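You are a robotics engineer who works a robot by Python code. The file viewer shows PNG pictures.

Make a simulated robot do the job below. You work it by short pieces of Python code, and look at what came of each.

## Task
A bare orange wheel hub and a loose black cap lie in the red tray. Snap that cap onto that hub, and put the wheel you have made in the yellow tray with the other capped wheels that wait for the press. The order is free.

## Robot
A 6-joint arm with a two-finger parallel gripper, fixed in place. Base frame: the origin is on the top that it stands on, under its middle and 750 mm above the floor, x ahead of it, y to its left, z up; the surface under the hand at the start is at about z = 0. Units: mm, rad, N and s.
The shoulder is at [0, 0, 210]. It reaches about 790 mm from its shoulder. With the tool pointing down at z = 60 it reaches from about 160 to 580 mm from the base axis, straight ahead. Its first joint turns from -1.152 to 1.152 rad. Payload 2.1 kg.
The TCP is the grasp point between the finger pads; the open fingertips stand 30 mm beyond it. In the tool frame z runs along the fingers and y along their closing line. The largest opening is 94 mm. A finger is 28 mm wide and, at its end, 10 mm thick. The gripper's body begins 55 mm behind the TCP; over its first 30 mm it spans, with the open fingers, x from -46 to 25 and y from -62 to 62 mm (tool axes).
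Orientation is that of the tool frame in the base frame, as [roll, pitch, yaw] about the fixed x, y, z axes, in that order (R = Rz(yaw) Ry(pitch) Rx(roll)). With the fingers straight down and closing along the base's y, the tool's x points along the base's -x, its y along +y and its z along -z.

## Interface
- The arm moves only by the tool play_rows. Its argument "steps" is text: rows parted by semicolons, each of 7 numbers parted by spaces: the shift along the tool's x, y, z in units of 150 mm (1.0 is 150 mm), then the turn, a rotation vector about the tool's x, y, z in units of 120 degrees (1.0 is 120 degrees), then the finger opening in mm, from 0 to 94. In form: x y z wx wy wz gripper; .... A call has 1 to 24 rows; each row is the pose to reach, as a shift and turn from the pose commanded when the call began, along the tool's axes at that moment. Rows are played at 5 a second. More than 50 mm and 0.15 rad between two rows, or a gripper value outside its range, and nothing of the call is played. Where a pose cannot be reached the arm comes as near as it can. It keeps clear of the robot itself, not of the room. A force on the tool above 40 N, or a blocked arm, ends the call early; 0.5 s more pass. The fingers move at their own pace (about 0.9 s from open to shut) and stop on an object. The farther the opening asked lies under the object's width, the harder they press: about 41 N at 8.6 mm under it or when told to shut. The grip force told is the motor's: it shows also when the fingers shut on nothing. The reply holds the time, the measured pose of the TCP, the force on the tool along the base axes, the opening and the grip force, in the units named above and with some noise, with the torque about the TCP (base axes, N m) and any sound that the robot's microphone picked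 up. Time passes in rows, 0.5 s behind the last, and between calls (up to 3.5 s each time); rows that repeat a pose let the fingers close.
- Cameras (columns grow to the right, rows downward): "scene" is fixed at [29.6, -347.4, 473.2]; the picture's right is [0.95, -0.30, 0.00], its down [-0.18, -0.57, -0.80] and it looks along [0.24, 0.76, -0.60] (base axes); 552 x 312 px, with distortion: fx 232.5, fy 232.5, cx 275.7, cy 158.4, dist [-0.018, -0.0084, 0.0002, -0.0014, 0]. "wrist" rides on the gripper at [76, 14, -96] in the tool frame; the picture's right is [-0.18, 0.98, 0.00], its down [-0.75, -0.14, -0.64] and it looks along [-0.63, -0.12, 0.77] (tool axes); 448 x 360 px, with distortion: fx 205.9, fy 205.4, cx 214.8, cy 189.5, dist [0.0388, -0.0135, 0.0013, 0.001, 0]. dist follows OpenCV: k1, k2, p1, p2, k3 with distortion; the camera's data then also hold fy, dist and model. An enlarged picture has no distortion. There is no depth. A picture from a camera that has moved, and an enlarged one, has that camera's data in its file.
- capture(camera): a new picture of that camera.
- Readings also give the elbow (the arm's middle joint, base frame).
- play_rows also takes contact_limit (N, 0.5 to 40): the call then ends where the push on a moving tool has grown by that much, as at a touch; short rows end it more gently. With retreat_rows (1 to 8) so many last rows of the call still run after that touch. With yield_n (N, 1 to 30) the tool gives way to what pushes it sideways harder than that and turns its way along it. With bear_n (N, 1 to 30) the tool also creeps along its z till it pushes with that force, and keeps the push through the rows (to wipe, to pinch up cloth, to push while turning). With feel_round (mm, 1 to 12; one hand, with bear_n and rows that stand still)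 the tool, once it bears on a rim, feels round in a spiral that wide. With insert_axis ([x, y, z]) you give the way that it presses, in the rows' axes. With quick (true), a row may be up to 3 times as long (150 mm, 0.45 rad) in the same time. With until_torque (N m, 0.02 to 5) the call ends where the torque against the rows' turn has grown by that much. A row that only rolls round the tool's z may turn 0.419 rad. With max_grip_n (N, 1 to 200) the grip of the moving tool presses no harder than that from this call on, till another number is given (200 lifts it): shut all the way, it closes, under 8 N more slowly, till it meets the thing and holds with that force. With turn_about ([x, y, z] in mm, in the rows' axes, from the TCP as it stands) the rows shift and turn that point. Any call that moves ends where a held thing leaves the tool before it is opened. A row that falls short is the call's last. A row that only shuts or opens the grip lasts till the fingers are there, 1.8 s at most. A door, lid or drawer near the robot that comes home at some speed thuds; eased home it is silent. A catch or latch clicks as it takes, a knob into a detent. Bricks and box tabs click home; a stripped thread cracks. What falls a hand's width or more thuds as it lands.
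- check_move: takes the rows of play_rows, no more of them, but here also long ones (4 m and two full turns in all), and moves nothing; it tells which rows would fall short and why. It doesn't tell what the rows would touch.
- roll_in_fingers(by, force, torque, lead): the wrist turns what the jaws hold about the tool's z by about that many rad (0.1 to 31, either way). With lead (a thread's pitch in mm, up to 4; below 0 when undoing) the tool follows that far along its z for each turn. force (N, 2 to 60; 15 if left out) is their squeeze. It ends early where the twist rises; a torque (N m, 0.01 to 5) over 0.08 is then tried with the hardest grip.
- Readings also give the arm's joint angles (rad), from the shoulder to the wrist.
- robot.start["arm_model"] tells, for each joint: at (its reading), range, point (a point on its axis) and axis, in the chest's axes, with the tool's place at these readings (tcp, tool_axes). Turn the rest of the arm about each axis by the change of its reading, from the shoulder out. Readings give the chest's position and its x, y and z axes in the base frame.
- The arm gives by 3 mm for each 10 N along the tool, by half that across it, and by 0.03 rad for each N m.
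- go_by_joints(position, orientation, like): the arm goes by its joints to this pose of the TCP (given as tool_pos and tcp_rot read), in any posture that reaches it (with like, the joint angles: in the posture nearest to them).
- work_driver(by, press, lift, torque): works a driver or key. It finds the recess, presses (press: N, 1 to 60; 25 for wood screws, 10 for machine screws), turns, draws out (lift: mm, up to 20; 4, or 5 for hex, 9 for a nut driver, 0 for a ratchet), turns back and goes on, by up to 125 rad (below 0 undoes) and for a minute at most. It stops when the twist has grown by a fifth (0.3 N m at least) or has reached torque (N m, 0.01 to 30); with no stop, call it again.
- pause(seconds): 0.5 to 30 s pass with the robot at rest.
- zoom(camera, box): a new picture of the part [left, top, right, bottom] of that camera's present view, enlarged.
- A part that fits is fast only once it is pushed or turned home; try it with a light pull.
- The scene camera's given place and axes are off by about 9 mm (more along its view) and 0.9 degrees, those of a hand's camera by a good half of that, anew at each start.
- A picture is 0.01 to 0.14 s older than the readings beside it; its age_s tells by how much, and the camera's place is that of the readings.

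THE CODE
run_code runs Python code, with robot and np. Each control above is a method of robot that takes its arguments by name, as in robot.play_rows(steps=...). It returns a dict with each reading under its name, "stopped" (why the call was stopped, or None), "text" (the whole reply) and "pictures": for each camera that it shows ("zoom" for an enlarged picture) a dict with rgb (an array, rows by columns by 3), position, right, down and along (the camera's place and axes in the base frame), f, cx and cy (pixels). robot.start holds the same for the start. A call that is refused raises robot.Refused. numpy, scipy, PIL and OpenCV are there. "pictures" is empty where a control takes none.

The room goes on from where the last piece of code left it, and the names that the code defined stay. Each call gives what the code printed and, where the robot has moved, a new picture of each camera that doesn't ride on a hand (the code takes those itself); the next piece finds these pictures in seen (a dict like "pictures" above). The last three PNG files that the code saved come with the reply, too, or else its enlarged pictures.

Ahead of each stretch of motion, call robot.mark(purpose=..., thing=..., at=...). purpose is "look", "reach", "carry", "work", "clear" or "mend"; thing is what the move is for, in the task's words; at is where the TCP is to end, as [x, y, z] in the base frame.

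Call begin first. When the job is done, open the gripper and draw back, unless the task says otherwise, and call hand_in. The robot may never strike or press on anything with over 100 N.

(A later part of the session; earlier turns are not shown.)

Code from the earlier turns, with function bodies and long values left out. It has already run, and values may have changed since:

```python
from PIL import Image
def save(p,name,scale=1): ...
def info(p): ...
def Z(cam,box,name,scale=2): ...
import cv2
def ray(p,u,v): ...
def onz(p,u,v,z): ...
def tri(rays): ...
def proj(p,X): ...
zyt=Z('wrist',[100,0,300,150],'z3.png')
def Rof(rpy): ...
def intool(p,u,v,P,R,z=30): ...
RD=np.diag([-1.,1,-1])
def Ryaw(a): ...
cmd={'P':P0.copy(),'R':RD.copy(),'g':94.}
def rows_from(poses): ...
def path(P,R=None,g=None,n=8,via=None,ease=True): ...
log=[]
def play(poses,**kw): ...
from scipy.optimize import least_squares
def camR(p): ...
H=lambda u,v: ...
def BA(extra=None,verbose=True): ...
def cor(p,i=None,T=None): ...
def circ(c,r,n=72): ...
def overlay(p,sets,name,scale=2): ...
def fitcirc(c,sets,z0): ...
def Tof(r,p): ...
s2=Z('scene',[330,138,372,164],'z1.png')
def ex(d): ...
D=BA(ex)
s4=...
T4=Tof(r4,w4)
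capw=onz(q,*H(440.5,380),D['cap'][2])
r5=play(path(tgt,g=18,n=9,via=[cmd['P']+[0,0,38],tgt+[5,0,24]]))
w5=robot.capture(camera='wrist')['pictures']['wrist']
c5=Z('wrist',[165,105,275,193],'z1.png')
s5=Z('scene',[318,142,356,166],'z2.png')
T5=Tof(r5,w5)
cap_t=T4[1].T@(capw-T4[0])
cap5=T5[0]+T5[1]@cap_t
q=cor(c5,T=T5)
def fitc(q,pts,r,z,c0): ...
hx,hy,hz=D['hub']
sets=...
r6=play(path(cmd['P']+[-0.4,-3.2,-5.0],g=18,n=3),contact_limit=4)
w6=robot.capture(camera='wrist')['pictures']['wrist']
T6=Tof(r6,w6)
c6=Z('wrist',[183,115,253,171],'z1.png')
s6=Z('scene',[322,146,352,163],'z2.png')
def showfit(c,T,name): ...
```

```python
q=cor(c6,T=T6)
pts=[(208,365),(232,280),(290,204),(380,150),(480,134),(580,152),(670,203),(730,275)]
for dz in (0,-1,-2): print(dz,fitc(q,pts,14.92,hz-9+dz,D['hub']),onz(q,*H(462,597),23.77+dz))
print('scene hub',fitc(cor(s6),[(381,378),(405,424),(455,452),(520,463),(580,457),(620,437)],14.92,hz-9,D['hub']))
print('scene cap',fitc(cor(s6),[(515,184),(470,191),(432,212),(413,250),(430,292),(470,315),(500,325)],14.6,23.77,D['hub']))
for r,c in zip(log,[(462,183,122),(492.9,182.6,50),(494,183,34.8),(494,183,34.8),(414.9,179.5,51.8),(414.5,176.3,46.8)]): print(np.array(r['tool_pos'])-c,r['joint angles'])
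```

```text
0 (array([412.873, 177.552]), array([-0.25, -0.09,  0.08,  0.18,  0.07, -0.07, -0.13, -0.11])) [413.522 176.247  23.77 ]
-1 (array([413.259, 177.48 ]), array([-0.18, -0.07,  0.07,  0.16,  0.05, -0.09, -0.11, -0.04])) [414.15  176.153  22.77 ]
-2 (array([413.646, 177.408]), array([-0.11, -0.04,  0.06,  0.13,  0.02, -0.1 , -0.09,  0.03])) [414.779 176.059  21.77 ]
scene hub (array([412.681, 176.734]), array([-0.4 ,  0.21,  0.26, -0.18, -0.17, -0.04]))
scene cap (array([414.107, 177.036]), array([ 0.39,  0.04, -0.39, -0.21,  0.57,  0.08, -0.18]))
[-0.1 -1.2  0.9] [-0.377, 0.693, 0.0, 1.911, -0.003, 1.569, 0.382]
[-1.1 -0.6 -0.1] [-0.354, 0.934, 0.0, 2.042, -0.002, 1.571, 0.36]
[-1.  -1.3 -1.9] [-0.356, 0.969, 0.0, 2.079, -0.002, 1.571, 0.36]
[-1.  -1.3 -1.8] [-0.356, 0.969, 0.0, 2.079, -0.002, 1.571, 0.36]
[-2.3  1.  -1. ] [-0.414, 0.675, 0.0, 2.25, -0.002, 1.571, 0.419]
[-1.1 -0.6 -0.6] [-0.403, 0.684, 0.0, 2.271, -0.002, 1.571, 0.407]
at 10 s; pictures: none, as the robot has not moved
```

```python
robot.mark(purpose='carry',thing='black cap onto the orange hub',at=[412.9,177.2,42])
b=cmd['P']+[-0.7,1.1,0]
r7=play([(b+[0,0,-dz],RD,18) for dz in (0.4,1.0,1.8,2.6,3.4,4.2,5.0,5.8,6.6)],contact_limit=4)
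w7=robot.capture(camera='wrist')['pictures']['wrist'];T7=Tof(r7,w7);print(T7[0])
c7=Z('wrist',[183,115,253,171],'z1.png')
s7=Z('scene',[322,146,352,163],'z2.png')
showfit(c7,T7,'z1.png')
```

```text
time: 11.7
tool_pos: [413.4, 178.0, 41.1]
tcp_rot: [-3.141, 0.001, 3.139]
ft_force: [-0.1, 0.0, 1.7]
moment: [0.0, -0.04, -0.02]
gripper_width: 29.0
finger_force: 40.9
joint angles: [-0.408, 0.698, 0.0, 2.286, -0.002, 1.571, 0.412]
elbow: [147.1, 64.0, 401.2]
joints allow a turn about the tool's z of: [2.443, -3.316]
chest position: [-0.2, 0.3, 210.0]
chest axes: [[1.0, 0.0, 0.0], [0.0, 1.0, 0.0], [0.0, 0.0, 1.0]]
[413.518 178.355  41.181]
{'position': array([335.8, 194. , 135.9]), 'right': array([ 0.188,  0.982, -0.001]), 'down': array([ 0.753, -0.144,  0.642]), 'along': array([ 0.63 , -0.121, -0.767]), 'f': 1320.0, 'cx': 203.6, 'cy': 476.9, 'age_s': 0.105, 'rgb': (358, 448, 3)}
{'position': array([  29.6, -347.4,  473.2]), 'right': array([ 0.952, -0.305,  0.   ]), 'down': array([-0.183, -0.573, -0.799]), 'along': array([ 0.244,  0.761, -0.602]), 'f': 3328.1, 'cx': -604.1, 'cy': 213.6, 'age_s': 0.089, 'rgb': (315, 552, 3)}
cap [413.245 178.406  18.932]
at 12 s; pictures: scene, z2.png, z1.png
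```

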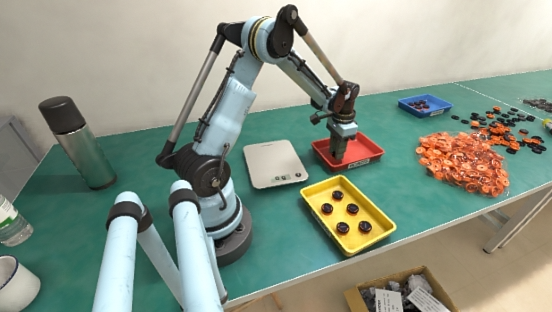

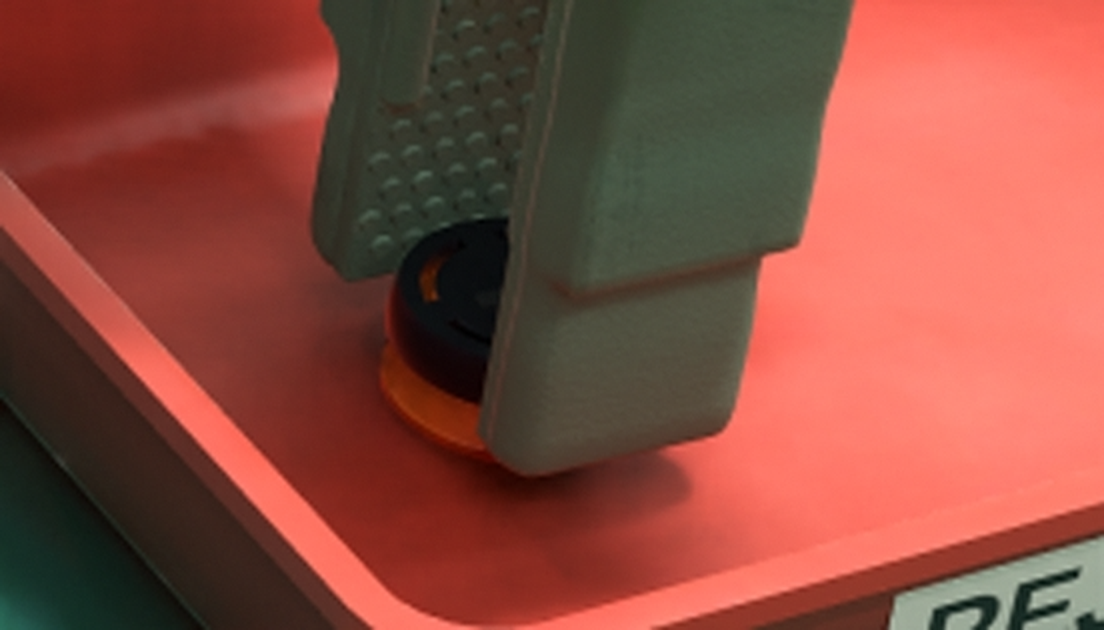

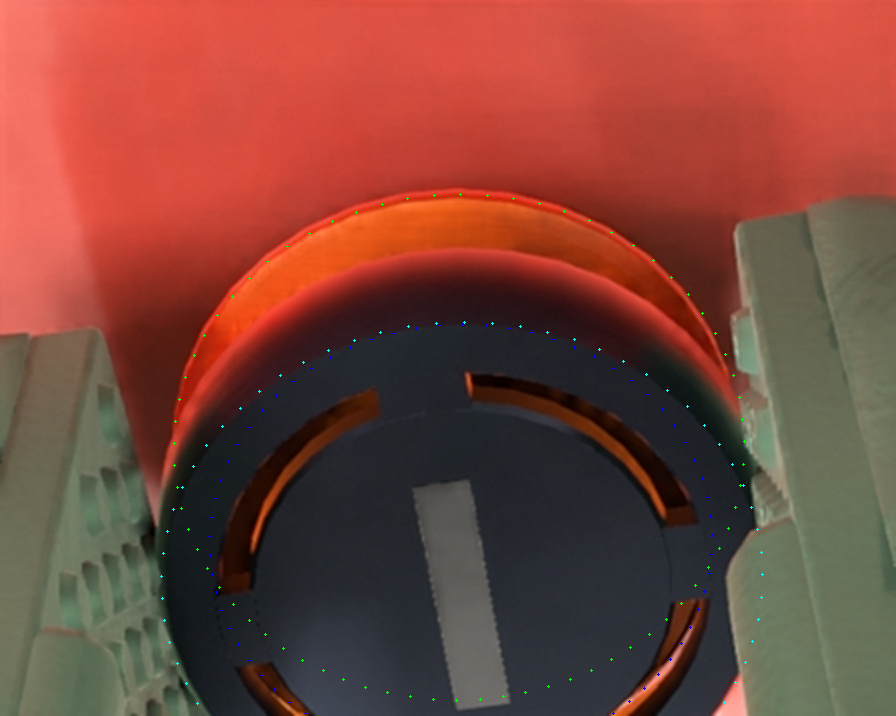

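```python
robot.mark(purpose='work',thing='snap the black cap onto the orange hub',at=[413.4,178.0,39])
r8=play([(cmd['P'],RD,18)]*6,bear_n=22)
w8=robot.capture(camera='wrist')['pictures']['wrist'];T8=Tof(r8,w8);print(T8[0])
c8=Z('wrist',[183,115,253,171],'z1.png')
s8=Z('scene',[322,146,352,163],'z2.png')
showfit(c8,T8,'z1.png')
```

```text
time: 13.1
tool_pos: [413.3, 177.8, 40.8]
tcp_rot: [-3.141, 0.001, 3.139]
ft_force: [0.2, -0.2, 19.4]
mean force: [-0.65, -0.33, 19.31]
moment: [-0.01, -0.04, 0.01]
gripper_width: 29.4
finger_force: 40.5
joint angles: [-0.408, 0.698, 0.0, 2.288, -0.002, 1.571, 0.412]
elbow: [147.1, 64.0, 401.2]
joints allow a turn about the tool's z of: [2.443, -3.316]
chest position: [-0.2, 0.3, 210.0]
chest axes: [[1.0, 0.0, 0.0002], [0.0, 1.0, 0.0001], [-0.0002, -0.0001, 1.0]]
heard: snap
[413.435 178.153  40.945]
{'position': array([335.7, 193.8, 135.7]), 'right': array([ 0.188,  0.982, -0.001]), 'down': array([ 0.753, -0.143,  0.642]), 'along': array([ 0.63 , -0.121, -0.767]), 'f': 1320.0, 'cx': 203.6, 'cy': 476.9, 'age_s': 0.098, 'rgb': (358, 448, 3)}
{'position': array([  29.6, -347.5,  473.1]), 'right': array([ 0.952, -0.305,  0.   ]), 'down': array([-0.183, -0.573, -0.799]), 'along': array([ 0.244,  0.761, -0.601]), 'f': 3328.1, 'cx': -604.1, 'cy': 213.6, 'age_s': 0.082, 'rgb': (315, 552, 3)}
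cap [413.17  178.203  18.696]
at 13 s; pictures: scene, z2.png, z1.png
```

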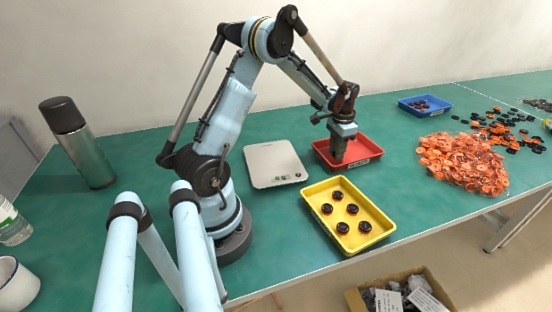

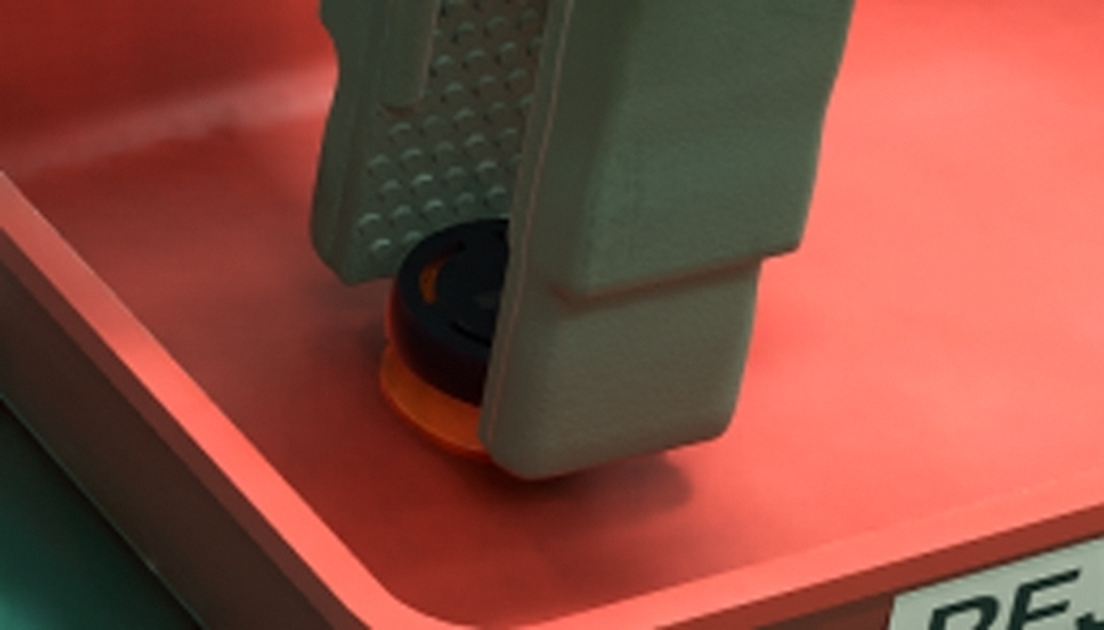

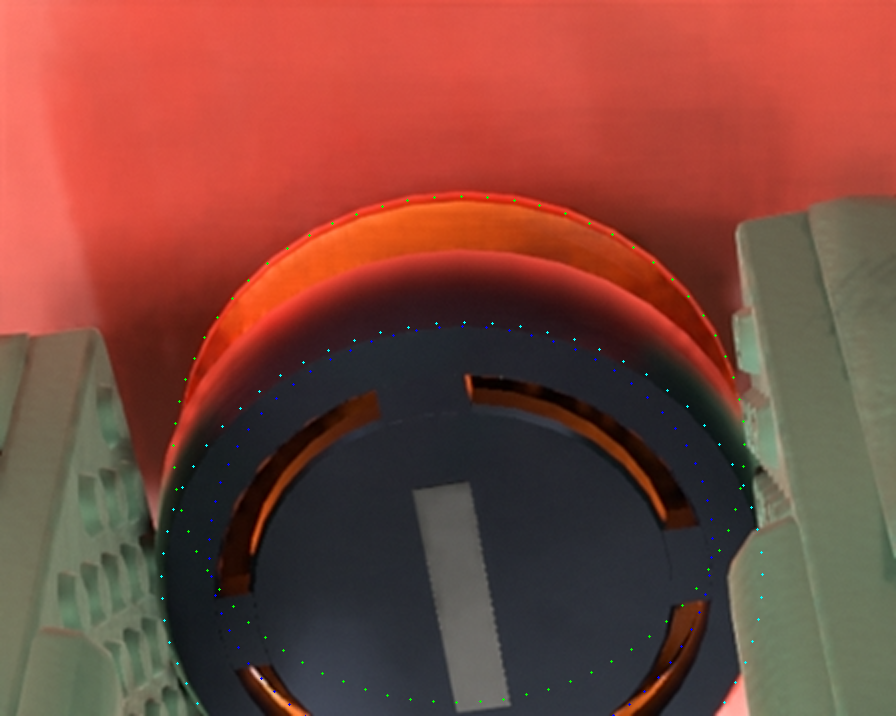

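```python
sy2=robot.zoom(camera='scene',box=[292,168,402,262])['pictures']['zoom']
def ortho(q,z,x0=210,x1=420,y0=-170,y1=100,s=3):
    xs=np.arange(x0,x1,1/s);ys=np.arange(y1,y0,-1/s);X,Y=np.meshgrid(xs,ys)
    uv=proj(q,np.stack([X.ravel(),Y.ravel(),0*X.ravel()+z],1)).reshape(*X.shape,2).astype(np.float32)
    im=cv2.remap(q['rgb'].astype(np.uint8),uv[...,0],uv[...,1],cv2.INTER_CUBIC)
    for x in range(250,x1,50): cv2.line(im,((x-x0)*s,0),((x-x0)*s,im.shape[0]),(0,0,255),1);cv2.putText(im,str(x),((x-x0)*s+2,12),0,.4,(0,0,0))
    for y in range(-150,y1,50): cv2.line(im,(0,(y1-y)*s),(im.shape[1],(y1-y)*s),(0,0,255),1);cv2.putText(im,str(y),(2,(y1-y)*s-2),0,.4,(0,0,0))
    return im
Image.fromarray(np.hstack([ortho(cor(sy2),3),ortho(cor(zyt,0),3)])).save('z1.png')
Image.fromarray(np.hstack([ortho(cor(sy2),32),ortho(cor(zyt,0),32)])).save('z2.png')
```

```text
at 13 s; pictures: z1.png, z2.png
```

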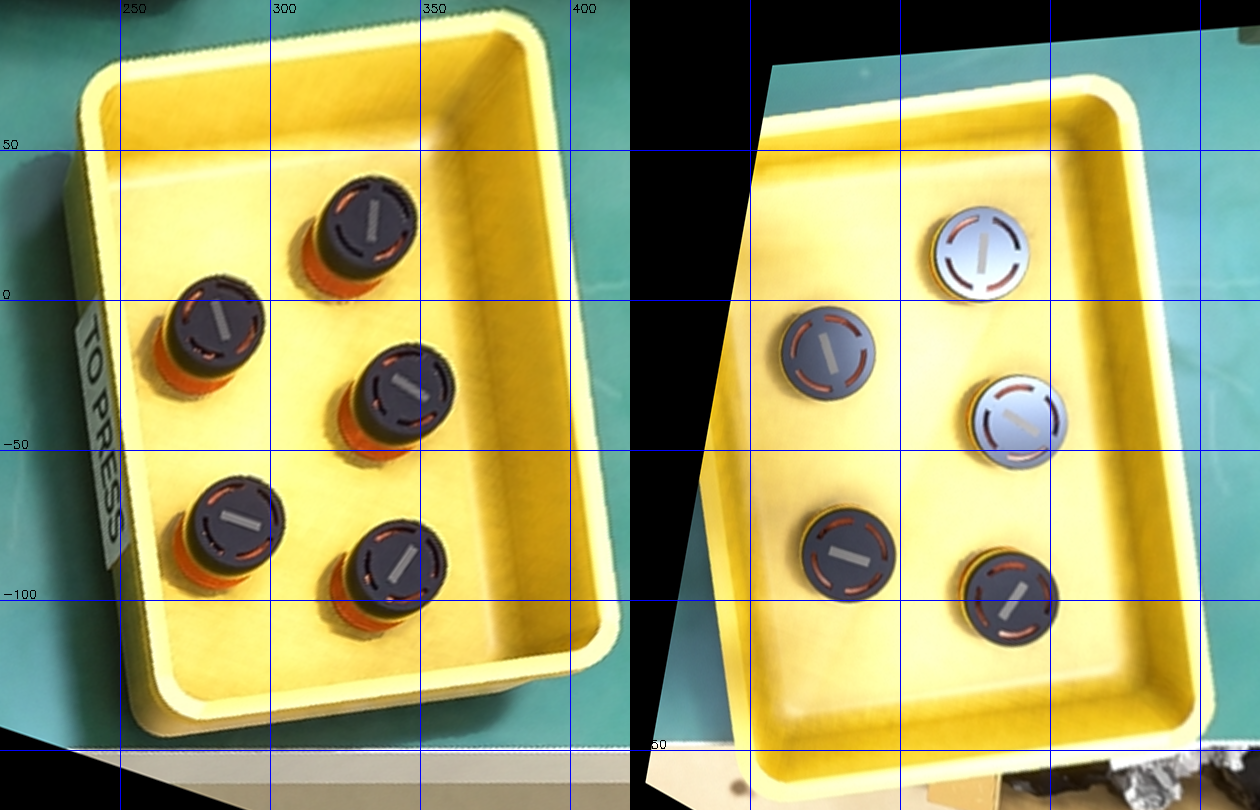

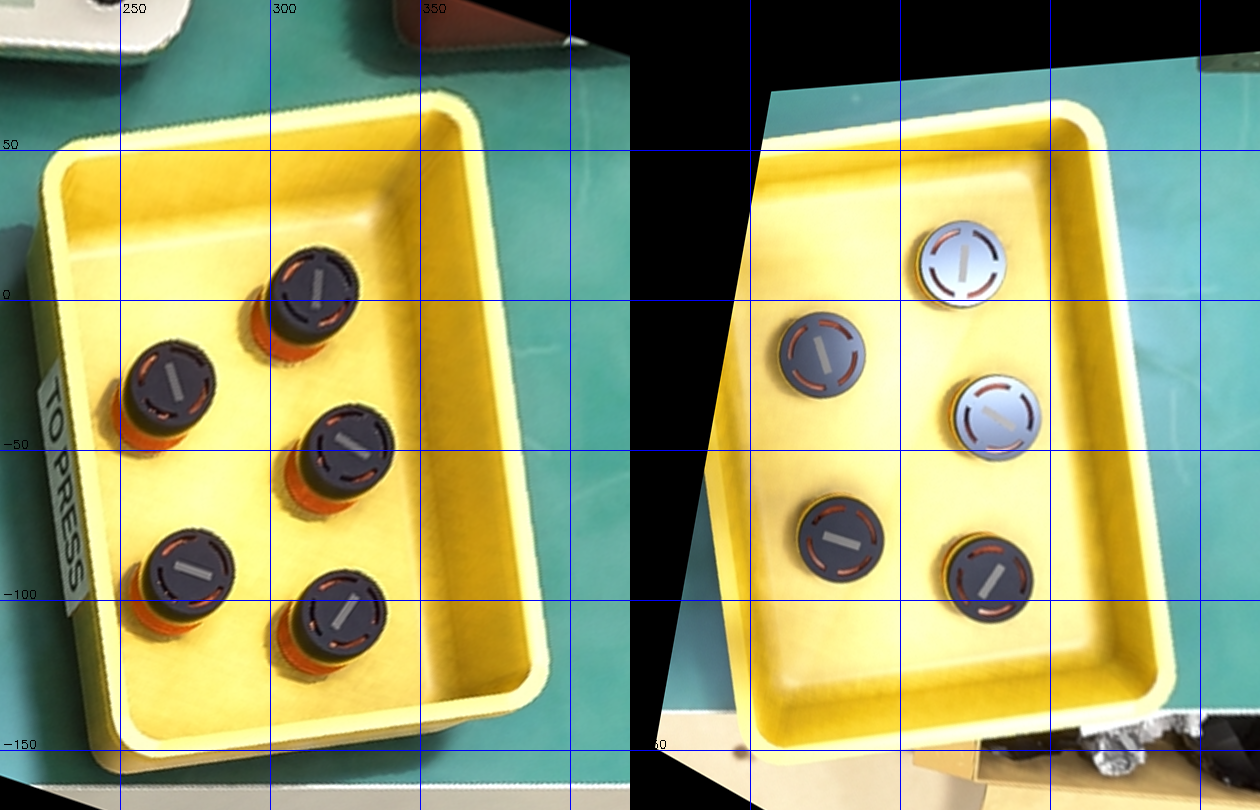

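```python
robot.mark(purpose='carry',thing='capped wheel to the yellow tray',at=[270.8,20.4,41])
r9=play(path(cmd['P']+[0,0,26],g=18,n=4))
w9=robot.capture(camera='wrist')['pictures']['wrist'];T9=Tof(r9,w9);print(T9[0])
c9=Z('wrist',[183,115,253,171],'z1.png')
s9=Z('scene',[320,138,358,162],'z2.png')
```

```text
time: 14.3
tool_pos: [410.8, 178.8, 60.2]
tcp_rot: [-3.141, 0.001, 3.139]
ft_force: [-0.2, 0.1, -0.2]
moment: [-0.01, -0.03, -0.02]
gripper_width: 29.4
finger_force: 41.4
joint angles: [-0.412, 0.644, 0.0, 2.231, -0.002, 1.571, 0.415]
elbow: [138.9, 60.2, 410.2]
joints allow a turn about the tool's z of: [2.443, -3.316]
chest position: [-0.2, 0.3, 210.0]
chest axes: [[1.0, 0.0, 0.0], [0.0, 1.0, 0.0], [0.0, 0.0, 1.0]]
[410.805 178.503  60.938]
{'position': array([333.1, 193.6, 156.4]), 'right': array([ 0.189,  0.982, -0.002]), 'down': array([ 0.754, -0.144,  0.641]), 'along': array([ 0.629, -0.122, -0.768]), 'f': 1320.0, 'cx': 203.6, 'cy': 476.9, 'age_s': 0.092, 'rgb': (358, 448, 3)}
{'position': array([  29.6, -347.4,  473.2]), 'right': array([ 0.952, -0.305,  0.   ]), 'down': array([-0.183, -0.573, -0.799]), 'along': array([ 0.244,  0.761, -0.602]), 'f': 3042.5, 'cx': -555.5, 'cy': 267.5, 'age_s': 0.11, 'rgb': (315, 552, 3)}
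at 14 s; pictures: scene, z1.png, z2.png
```

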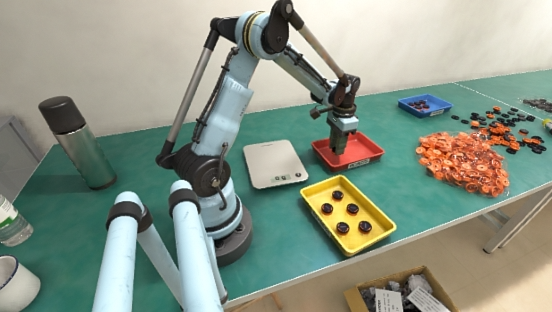

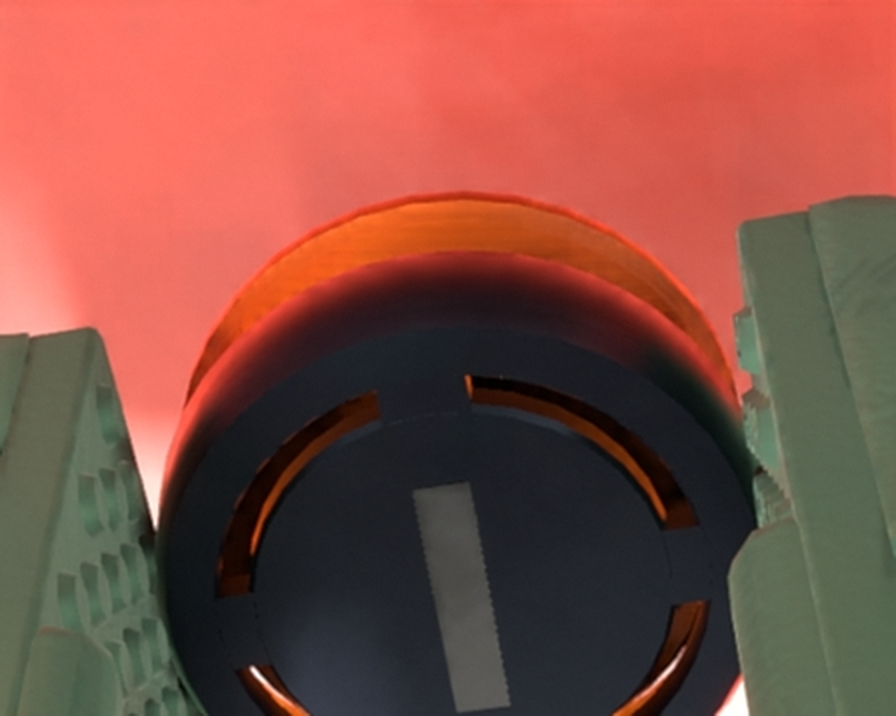

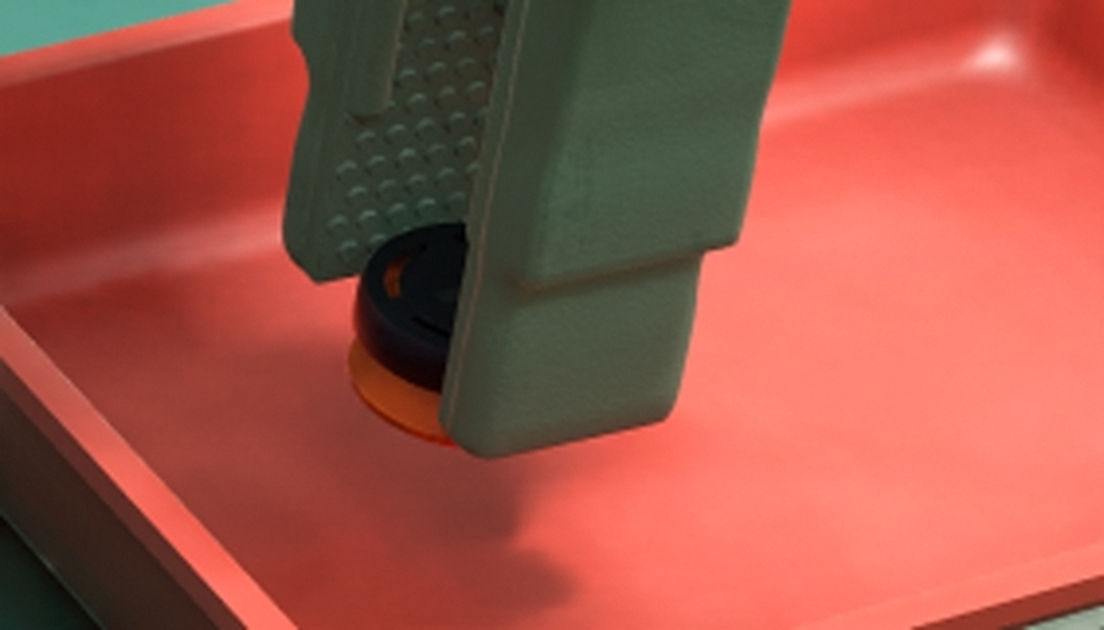

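```python
cmd['P']=np.array([412.6,178.2,60.7])
RY=Ryaw(np.radians(-82))
pp=path([270.8,20.4,74],R=RY,g=18,n=16,via=[[408,173,125],[272,22,135]])
ck=robot.check_move(steps=rows_from(pp));print(ck['text'])
if 'every row' in ck['text']:
    robot.mark(purpose='carry',thing='capped wheel to the yellow tray',at=[270.8,20.4,41])
    r10=play(pp)
    w10=robot.capture(camera='wrist')['pictures']['wrist'];T10=Tof(r10,w10);print(T10[0])
    s10=Z('scene',[295,168,365,218],'z2.png')
    c10=Z('wrist',[100,30,340,222],'z1.png')
    P=T10[0]
    def rect(P,R,y0,y1,z):
        c=[(-14,y0),(14,y0),(14,y1),(-14,y1),(-14,y0)]
        pts=np.array([np.array(a)+(np.array(b)-a)*t for a,b in zip(c[:-1],c[1:]) for t in np.linspace(0,1,12)])
        X=P+np.c_[pts,0*pts[:,0]]@R.T;X[:,2]=z;return X
    sets=[(circ(D['w%d'%i],14.6),(0,255,255)) for i in range(5)]+[(circ([P[0],P[1],3],15),(255,0,0)),(rect(P,T10[1],15,30,18),(0,0,255)),(rect(P,T10[1],-15,-30,18),(0,0,255))]
    overlay(cor(c10,T=T10),sets,'z1.png');overlay(cor(s10),sets,'z2.png')
```

```text
every row is in reach
time: 17.8
tool_pos: [270.2, 22.2, 72.5]
tcp_rot: [3.14, -0.001, 1.709]
ft_force: [0.0, 0.1, 0.3]
moment: [-0.01, -0.01, -0.02]
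gripper_width: 29.4
finger_force: 41.1
joint angles: [-0.077, 0.037, 0.0, 2.442, 0.002, 1.569, 1.51]
elbow: [10.9, 2.9, 463.0]
joints allow a turn about the tool's z of: [1.396, -4.363]
chest position: [-0.2, 0.3, 210.0]
chest axes: [[1.0, 0.0, 0.0], [0.0, 1.0, 0.0], [0.0, 0.0, 1.0]]
[269.107  21.433  72.85 ]
{'position': array([  29.6, -347.4,  473.2]), 'right': array([ 0.952, -0.305,  0.   ]), 'down': array([-0.183, -0.573, -0.799]), 'along': array([ 0.244,  0.761, -0.602]), 'f': 1453.5, 'cx': -65.2, 'cy': -60.1, 'age_s': 0.092, 'rgb': (315, 552, 3)}
{'position': array([271.9,  99.7, 168. ]), 'right': array([ 0.999, -0.047,  0.001]), 'down': array([-0.037, -0.767,  0.64 ]), 'along': array([-0.029, -0.639, -0.768]), 'f': 388.3, 'cx': 214.8, 'cy': 296.9, 'age_s': 0.108, 'rgb': (358, 448, 3)}
at 18 s; pictures: scene, z1.png, z2.png
```

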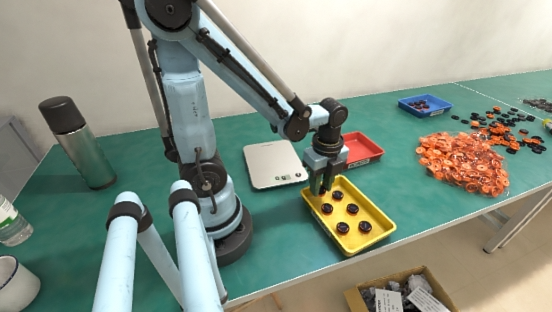

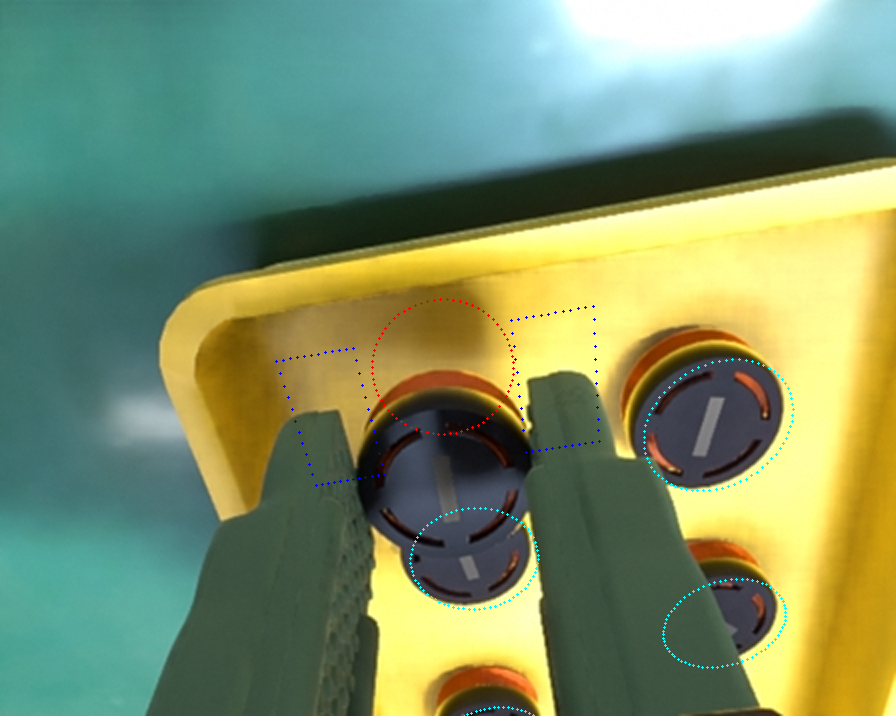

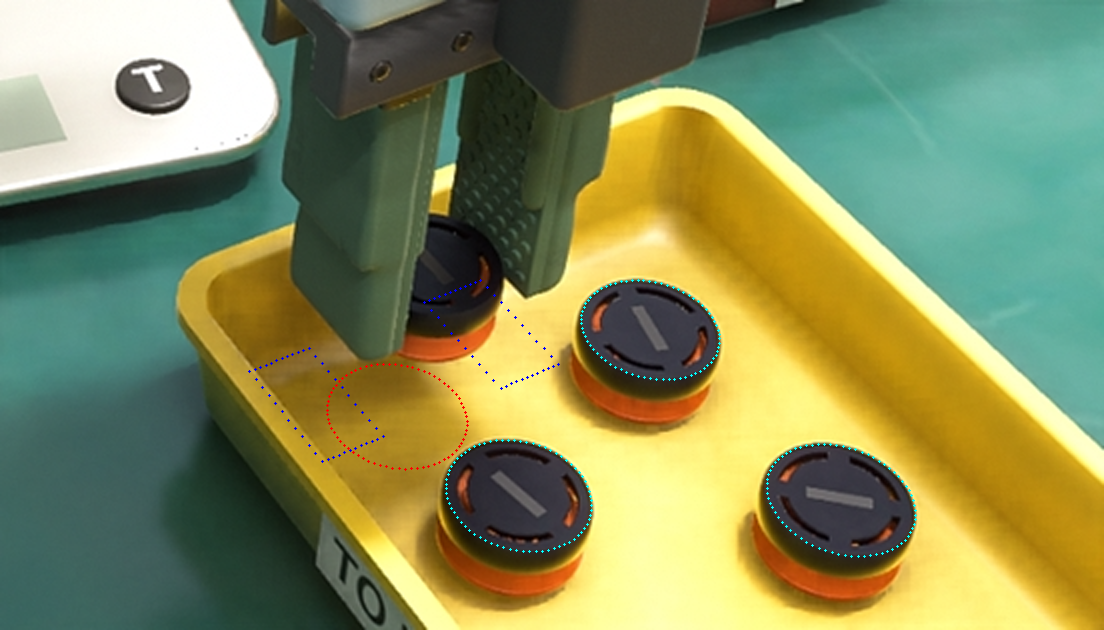

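```python
robot.mark(purpose='carry',thing='capped wheel to the yellow tray',at=[270.3,21.0,41])
b=cmd['P'].copy()
r11=play([(b+[0,-min(1,dz/15),-dz],RY,18) for dz in (3,8,13,18,22.5,26,28.5,30,31,32,33,34)],contact_limit=3)
w11=robot.capture(camera='wrist')['pictures']['wrist'];T11=Tof(r11,w11);print(T11[0])
c11=Z('wrist',[100,30,340,222],'z1.png')
s11=Z('scene',[300,180,355,215],'z2.png')
```

```text
time: 20.8
tool_pos: [270.9, 18.6, 42.0]
tcp_rot: [3.14, -0.001, 1.71]
ft_force: [0.0, 1.2, 1.0]
moment: [-0.03, 0.01, -0.01]
gripper_width: 29.4
finger_force: 40.8
joint angles: [-0.068, 0.194, 0.0, 2.627, 0.002, 1.569, 1.499]
elbow: [50.2, 0.9, 454.1]
joints allow a turn about the tool's z of: [1.396, -4.363]
chest position: [-0.2, 0.3, 210.0]
chest axes: [[1.0, 0.0, 0.0], [0.0, 1.0, 0.0], [0.0, 0.0, 1.0]]
stopped in row 12: the force on the tool changed by as much as was asked; the commanded pose now lies on the row's line, as far along as the tool got
STOPPED stopped in row 12: the force on the tool changed by as much as was asked; the commanded pose now lies on the row's line, as far along as the tool got
[269.813  17.785  41.892]
{'position': array([272.3,  96. , 136.6]), 'right': array([ 0.999, -0.044,  0.003]), 'down': array([-0.036, -0.767,  0.64 ]), 'along': array([-0.026, -0.639, -0.768]), 'f': 388.3, 'cx': 214.8, 'cy': 296.9, 'age_s': 0.097, 'rgb': (358, 448, 3)}
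{'position': array([  29.6, -347.4,  473.2]), 'right': array([ 0.952, -0.305,  0.   ]), 'down': array([-0.183, -0.573, -0.799]), 'along': array([ 0.244,  0.761, -0.602]), 'f': 2074.8, 'cx': -188.2, 'cy': -193.0, 'age_s': 0.081, 'rgb': (315, 552, 3)}
at 21 s; pictures: scene, z1.png, z2.png
```

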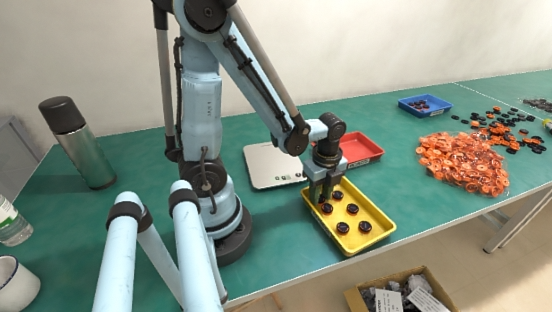

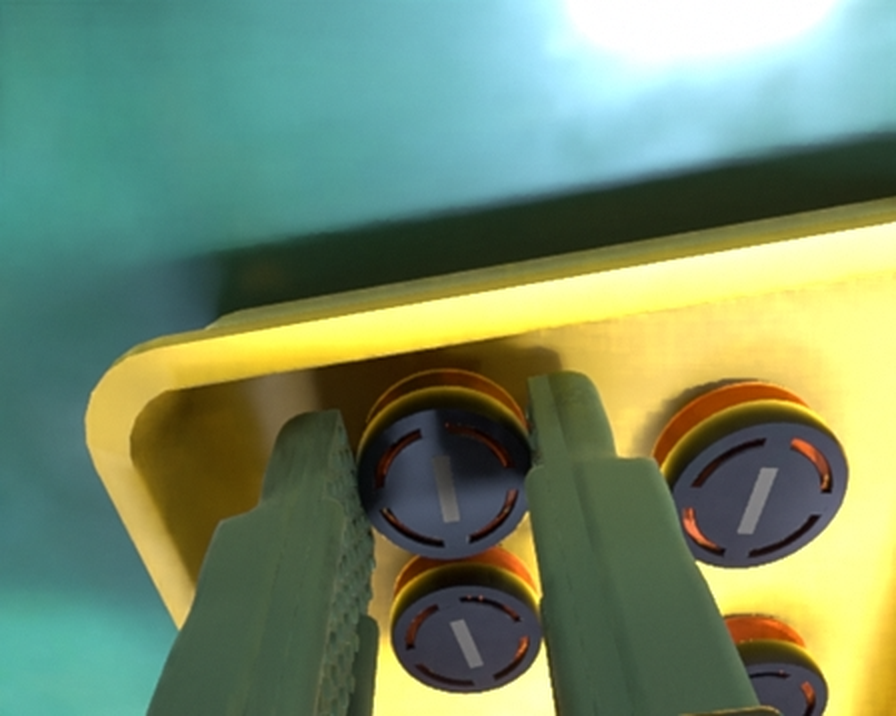

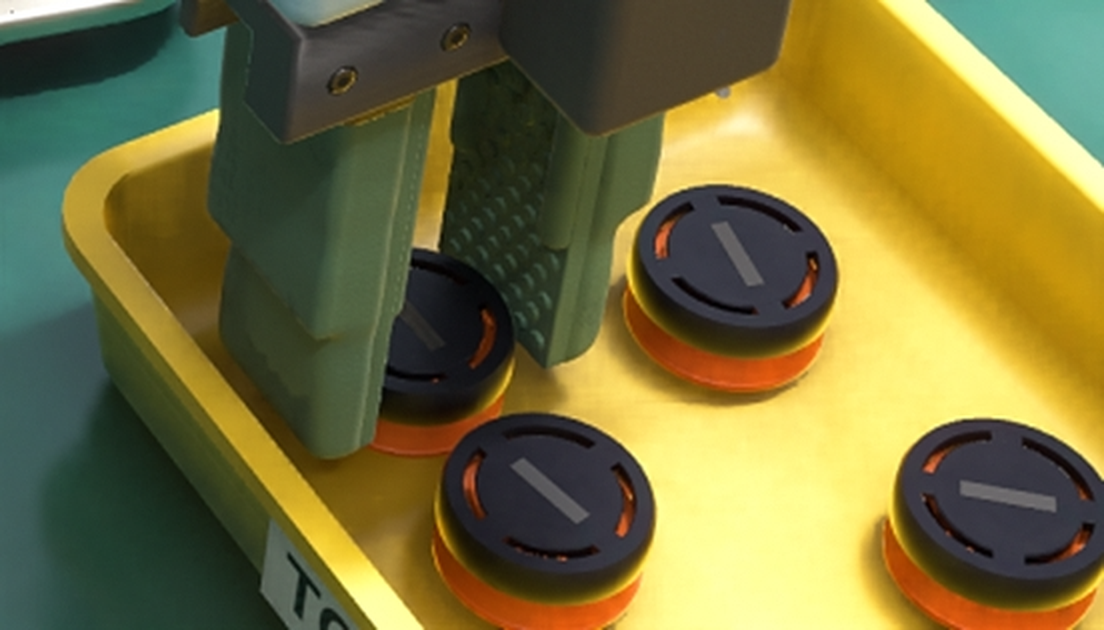

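```python
cmd['R']=RY
robot.mark(purpose='clear',thing='capped wheel in the yellow tray',at=[270.9,18.6,150])
r12=play([(cmd['P'],RY,39)])
if r12['gripper_width']>35:
    pp=path(cmd['P']+[0,0,108],g=39,n=7)
    pp=[(P,R,39 if P[2]<105 else 70) for P,R,g in pp]
    r13=play(pp)
    w13=robot.capture(camera='wrist')['pictures']['wrist'];T13=Tof(r13,w13)
    c13=Z('wrist',[140,50,320,194],'z1.png')
    s13=Z('scene',[300,180,355,215],'z2.png')
    s14=Z('scene',[285,120,410,262],'z3.png')
```

```text
time: 21.5
tool_pos: [271.0, 18.5, 41.4]
tcp_rot: [3.14, -0.001, 1.71]
ft_force: [0.9, 0.3, 0.1]
mean force: [0.28, 0.19, 0.25]
moment: [0.0, -0.01, -0.02]
gripper_width: 39.5
finger_force: 0.1
joint angles: [-0.07, 0.19, 0.0, 2.628, 0.002, 1.569, 1.501]
elbow: [46.7, 4.6, 457.0]
joints allow a turn about the tool's z of: [1.396, -4.363]
chest position: [-0.2, 0.3, 210.0]
chest axes: [[1.0, 0.0, 0.0], [0.0, 1.0, 0.0], [0.0, 0.0, 1.0]]
time: 23.2
tool_pos: [269.9, 17.9, 149.1]
tcp_rot: [3.14, -0.001, 1.71]
ft_force: [0.3, 0.5, -0.4]
moment: [-0.02, -0.03, 0.01]
gripper_width: 70.2
finger_force: 0.1
joint angles: [-0.066, -0.223, 0.0, 2.018, 0.002, 1.569, 1.497]
elbow: [-56.4, -4.6, 451.5]
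joints allow a turn about the tool's z of: [1.396, -4.363]
chest position: [-0.2, 0.3, 210.0]
chest axes: [[1.0, 0.0, 0.0], [0.0, 1.0, 0.0], [0.0, 0.0, 1.0]]
{'position': array([272.7,  96.2, 245.7]), 'right': array([ 0.999, -0.046, -0.001]), 'down': array([-0.035, -0.767,  0.64 ]), 'along': array([-0.03 , -0.64 , -0.768]), 'f': 516.4, 'cx': 186.9, 'cy': 346.6, 'age_s': 0.082, 'rgb': (358, 448, 3)}
{'position': array([  29.6, -347.4,  473.2]), 'right': array([ 0.952, -0.305,  0.   ]), 'down': array([-0.183, -0.573, -0.799]), 'along': array([ 0.244,  0.761, -0.602]), 'f': 2074.8, 'cx': -188.2, 'cy': -193.0, 'age_s': 0.099, 'rgb': (315, 552, 3)}
{'position': array([  29.6, -347.4,  473.2]), 'right': array([ 0.952, -0.305,  0.   ]), 'down': array([-0.183, -0.573, -0.799]), 'along': array([ 0.244,  0.761, -0.602]), 'f': 508.4, 'cx': 116.6, 'cy': 84.8, 'age_s': 0.099, 'rgb': (315, 552, 3)}
at 23 s; pictures: scene, z1.png, z2.png, z3.png
```

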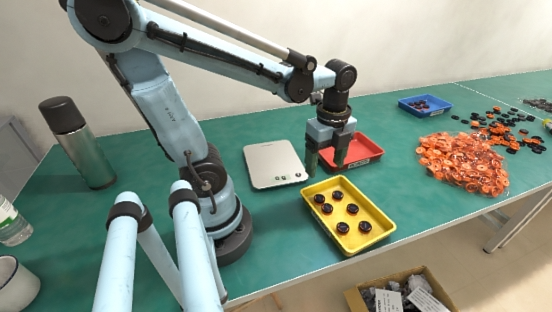

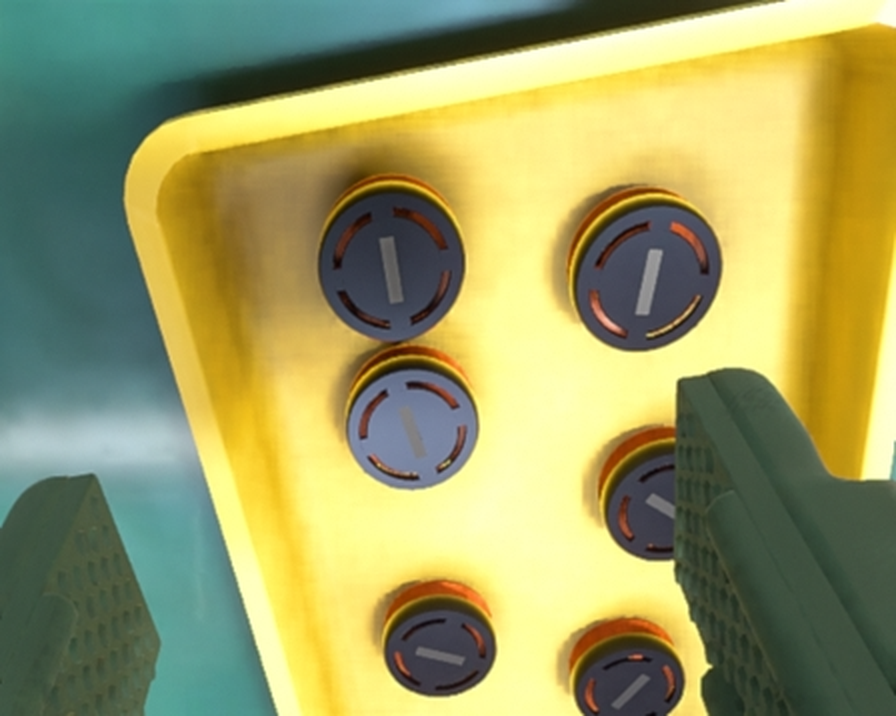

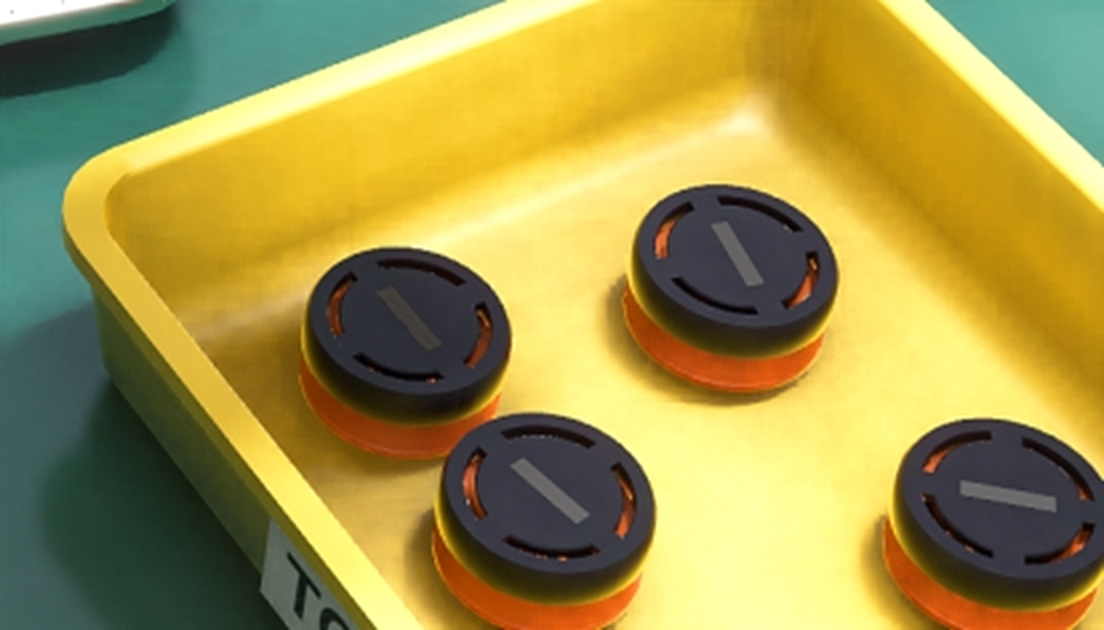

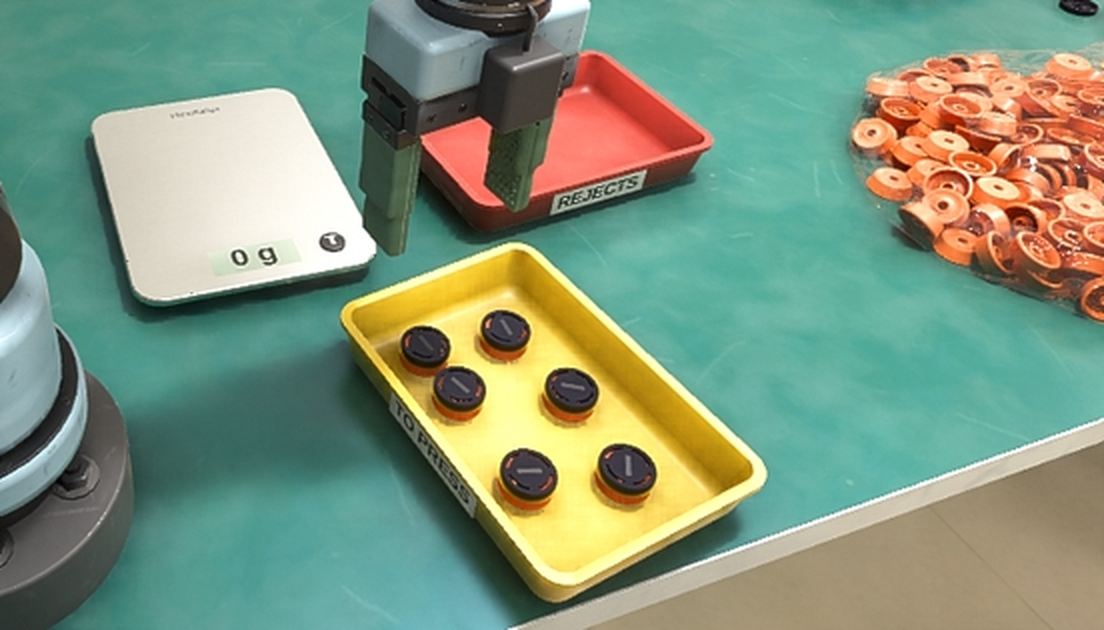

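```python
for nm,a,b in [('new',(408,319),(391,271)),('w0',(737,254),(649,284)),('w1',(549,491),(413,432))]:
    print(nm,tri([ray(cor(s13),*H(*a)),ray(cor(c13,T=T13),*H(*b))]),onz(cor(s13),*H(*a),18.6),D.get(nm))
```

```text
new (array([270.127,  17.556,  19.689]), [np.float64(0.40307113999958133), np.float64(0.40307113999956856)]) [271.087  18.292  18.6  ] None
w0 (array([323.151,  13.173,  19.804]), [np.float64(0.29814949457563816), np.float64(0.29814949457576323)]) [324.248  14.098  18.6  ] [324.178  13.952  18.62 ]
w1 (array([274.218, -18.258,  19.351]), [np.float64(0.42374234502683733), np.float64(0.4237423450268709)]) [275.046 -17.823  18.6  ] [275.086 -17.857  18.606]
at 23 s; pictures: none, as the robot has not moved
```

Request:
hand_in()

```text
Handed in.
```

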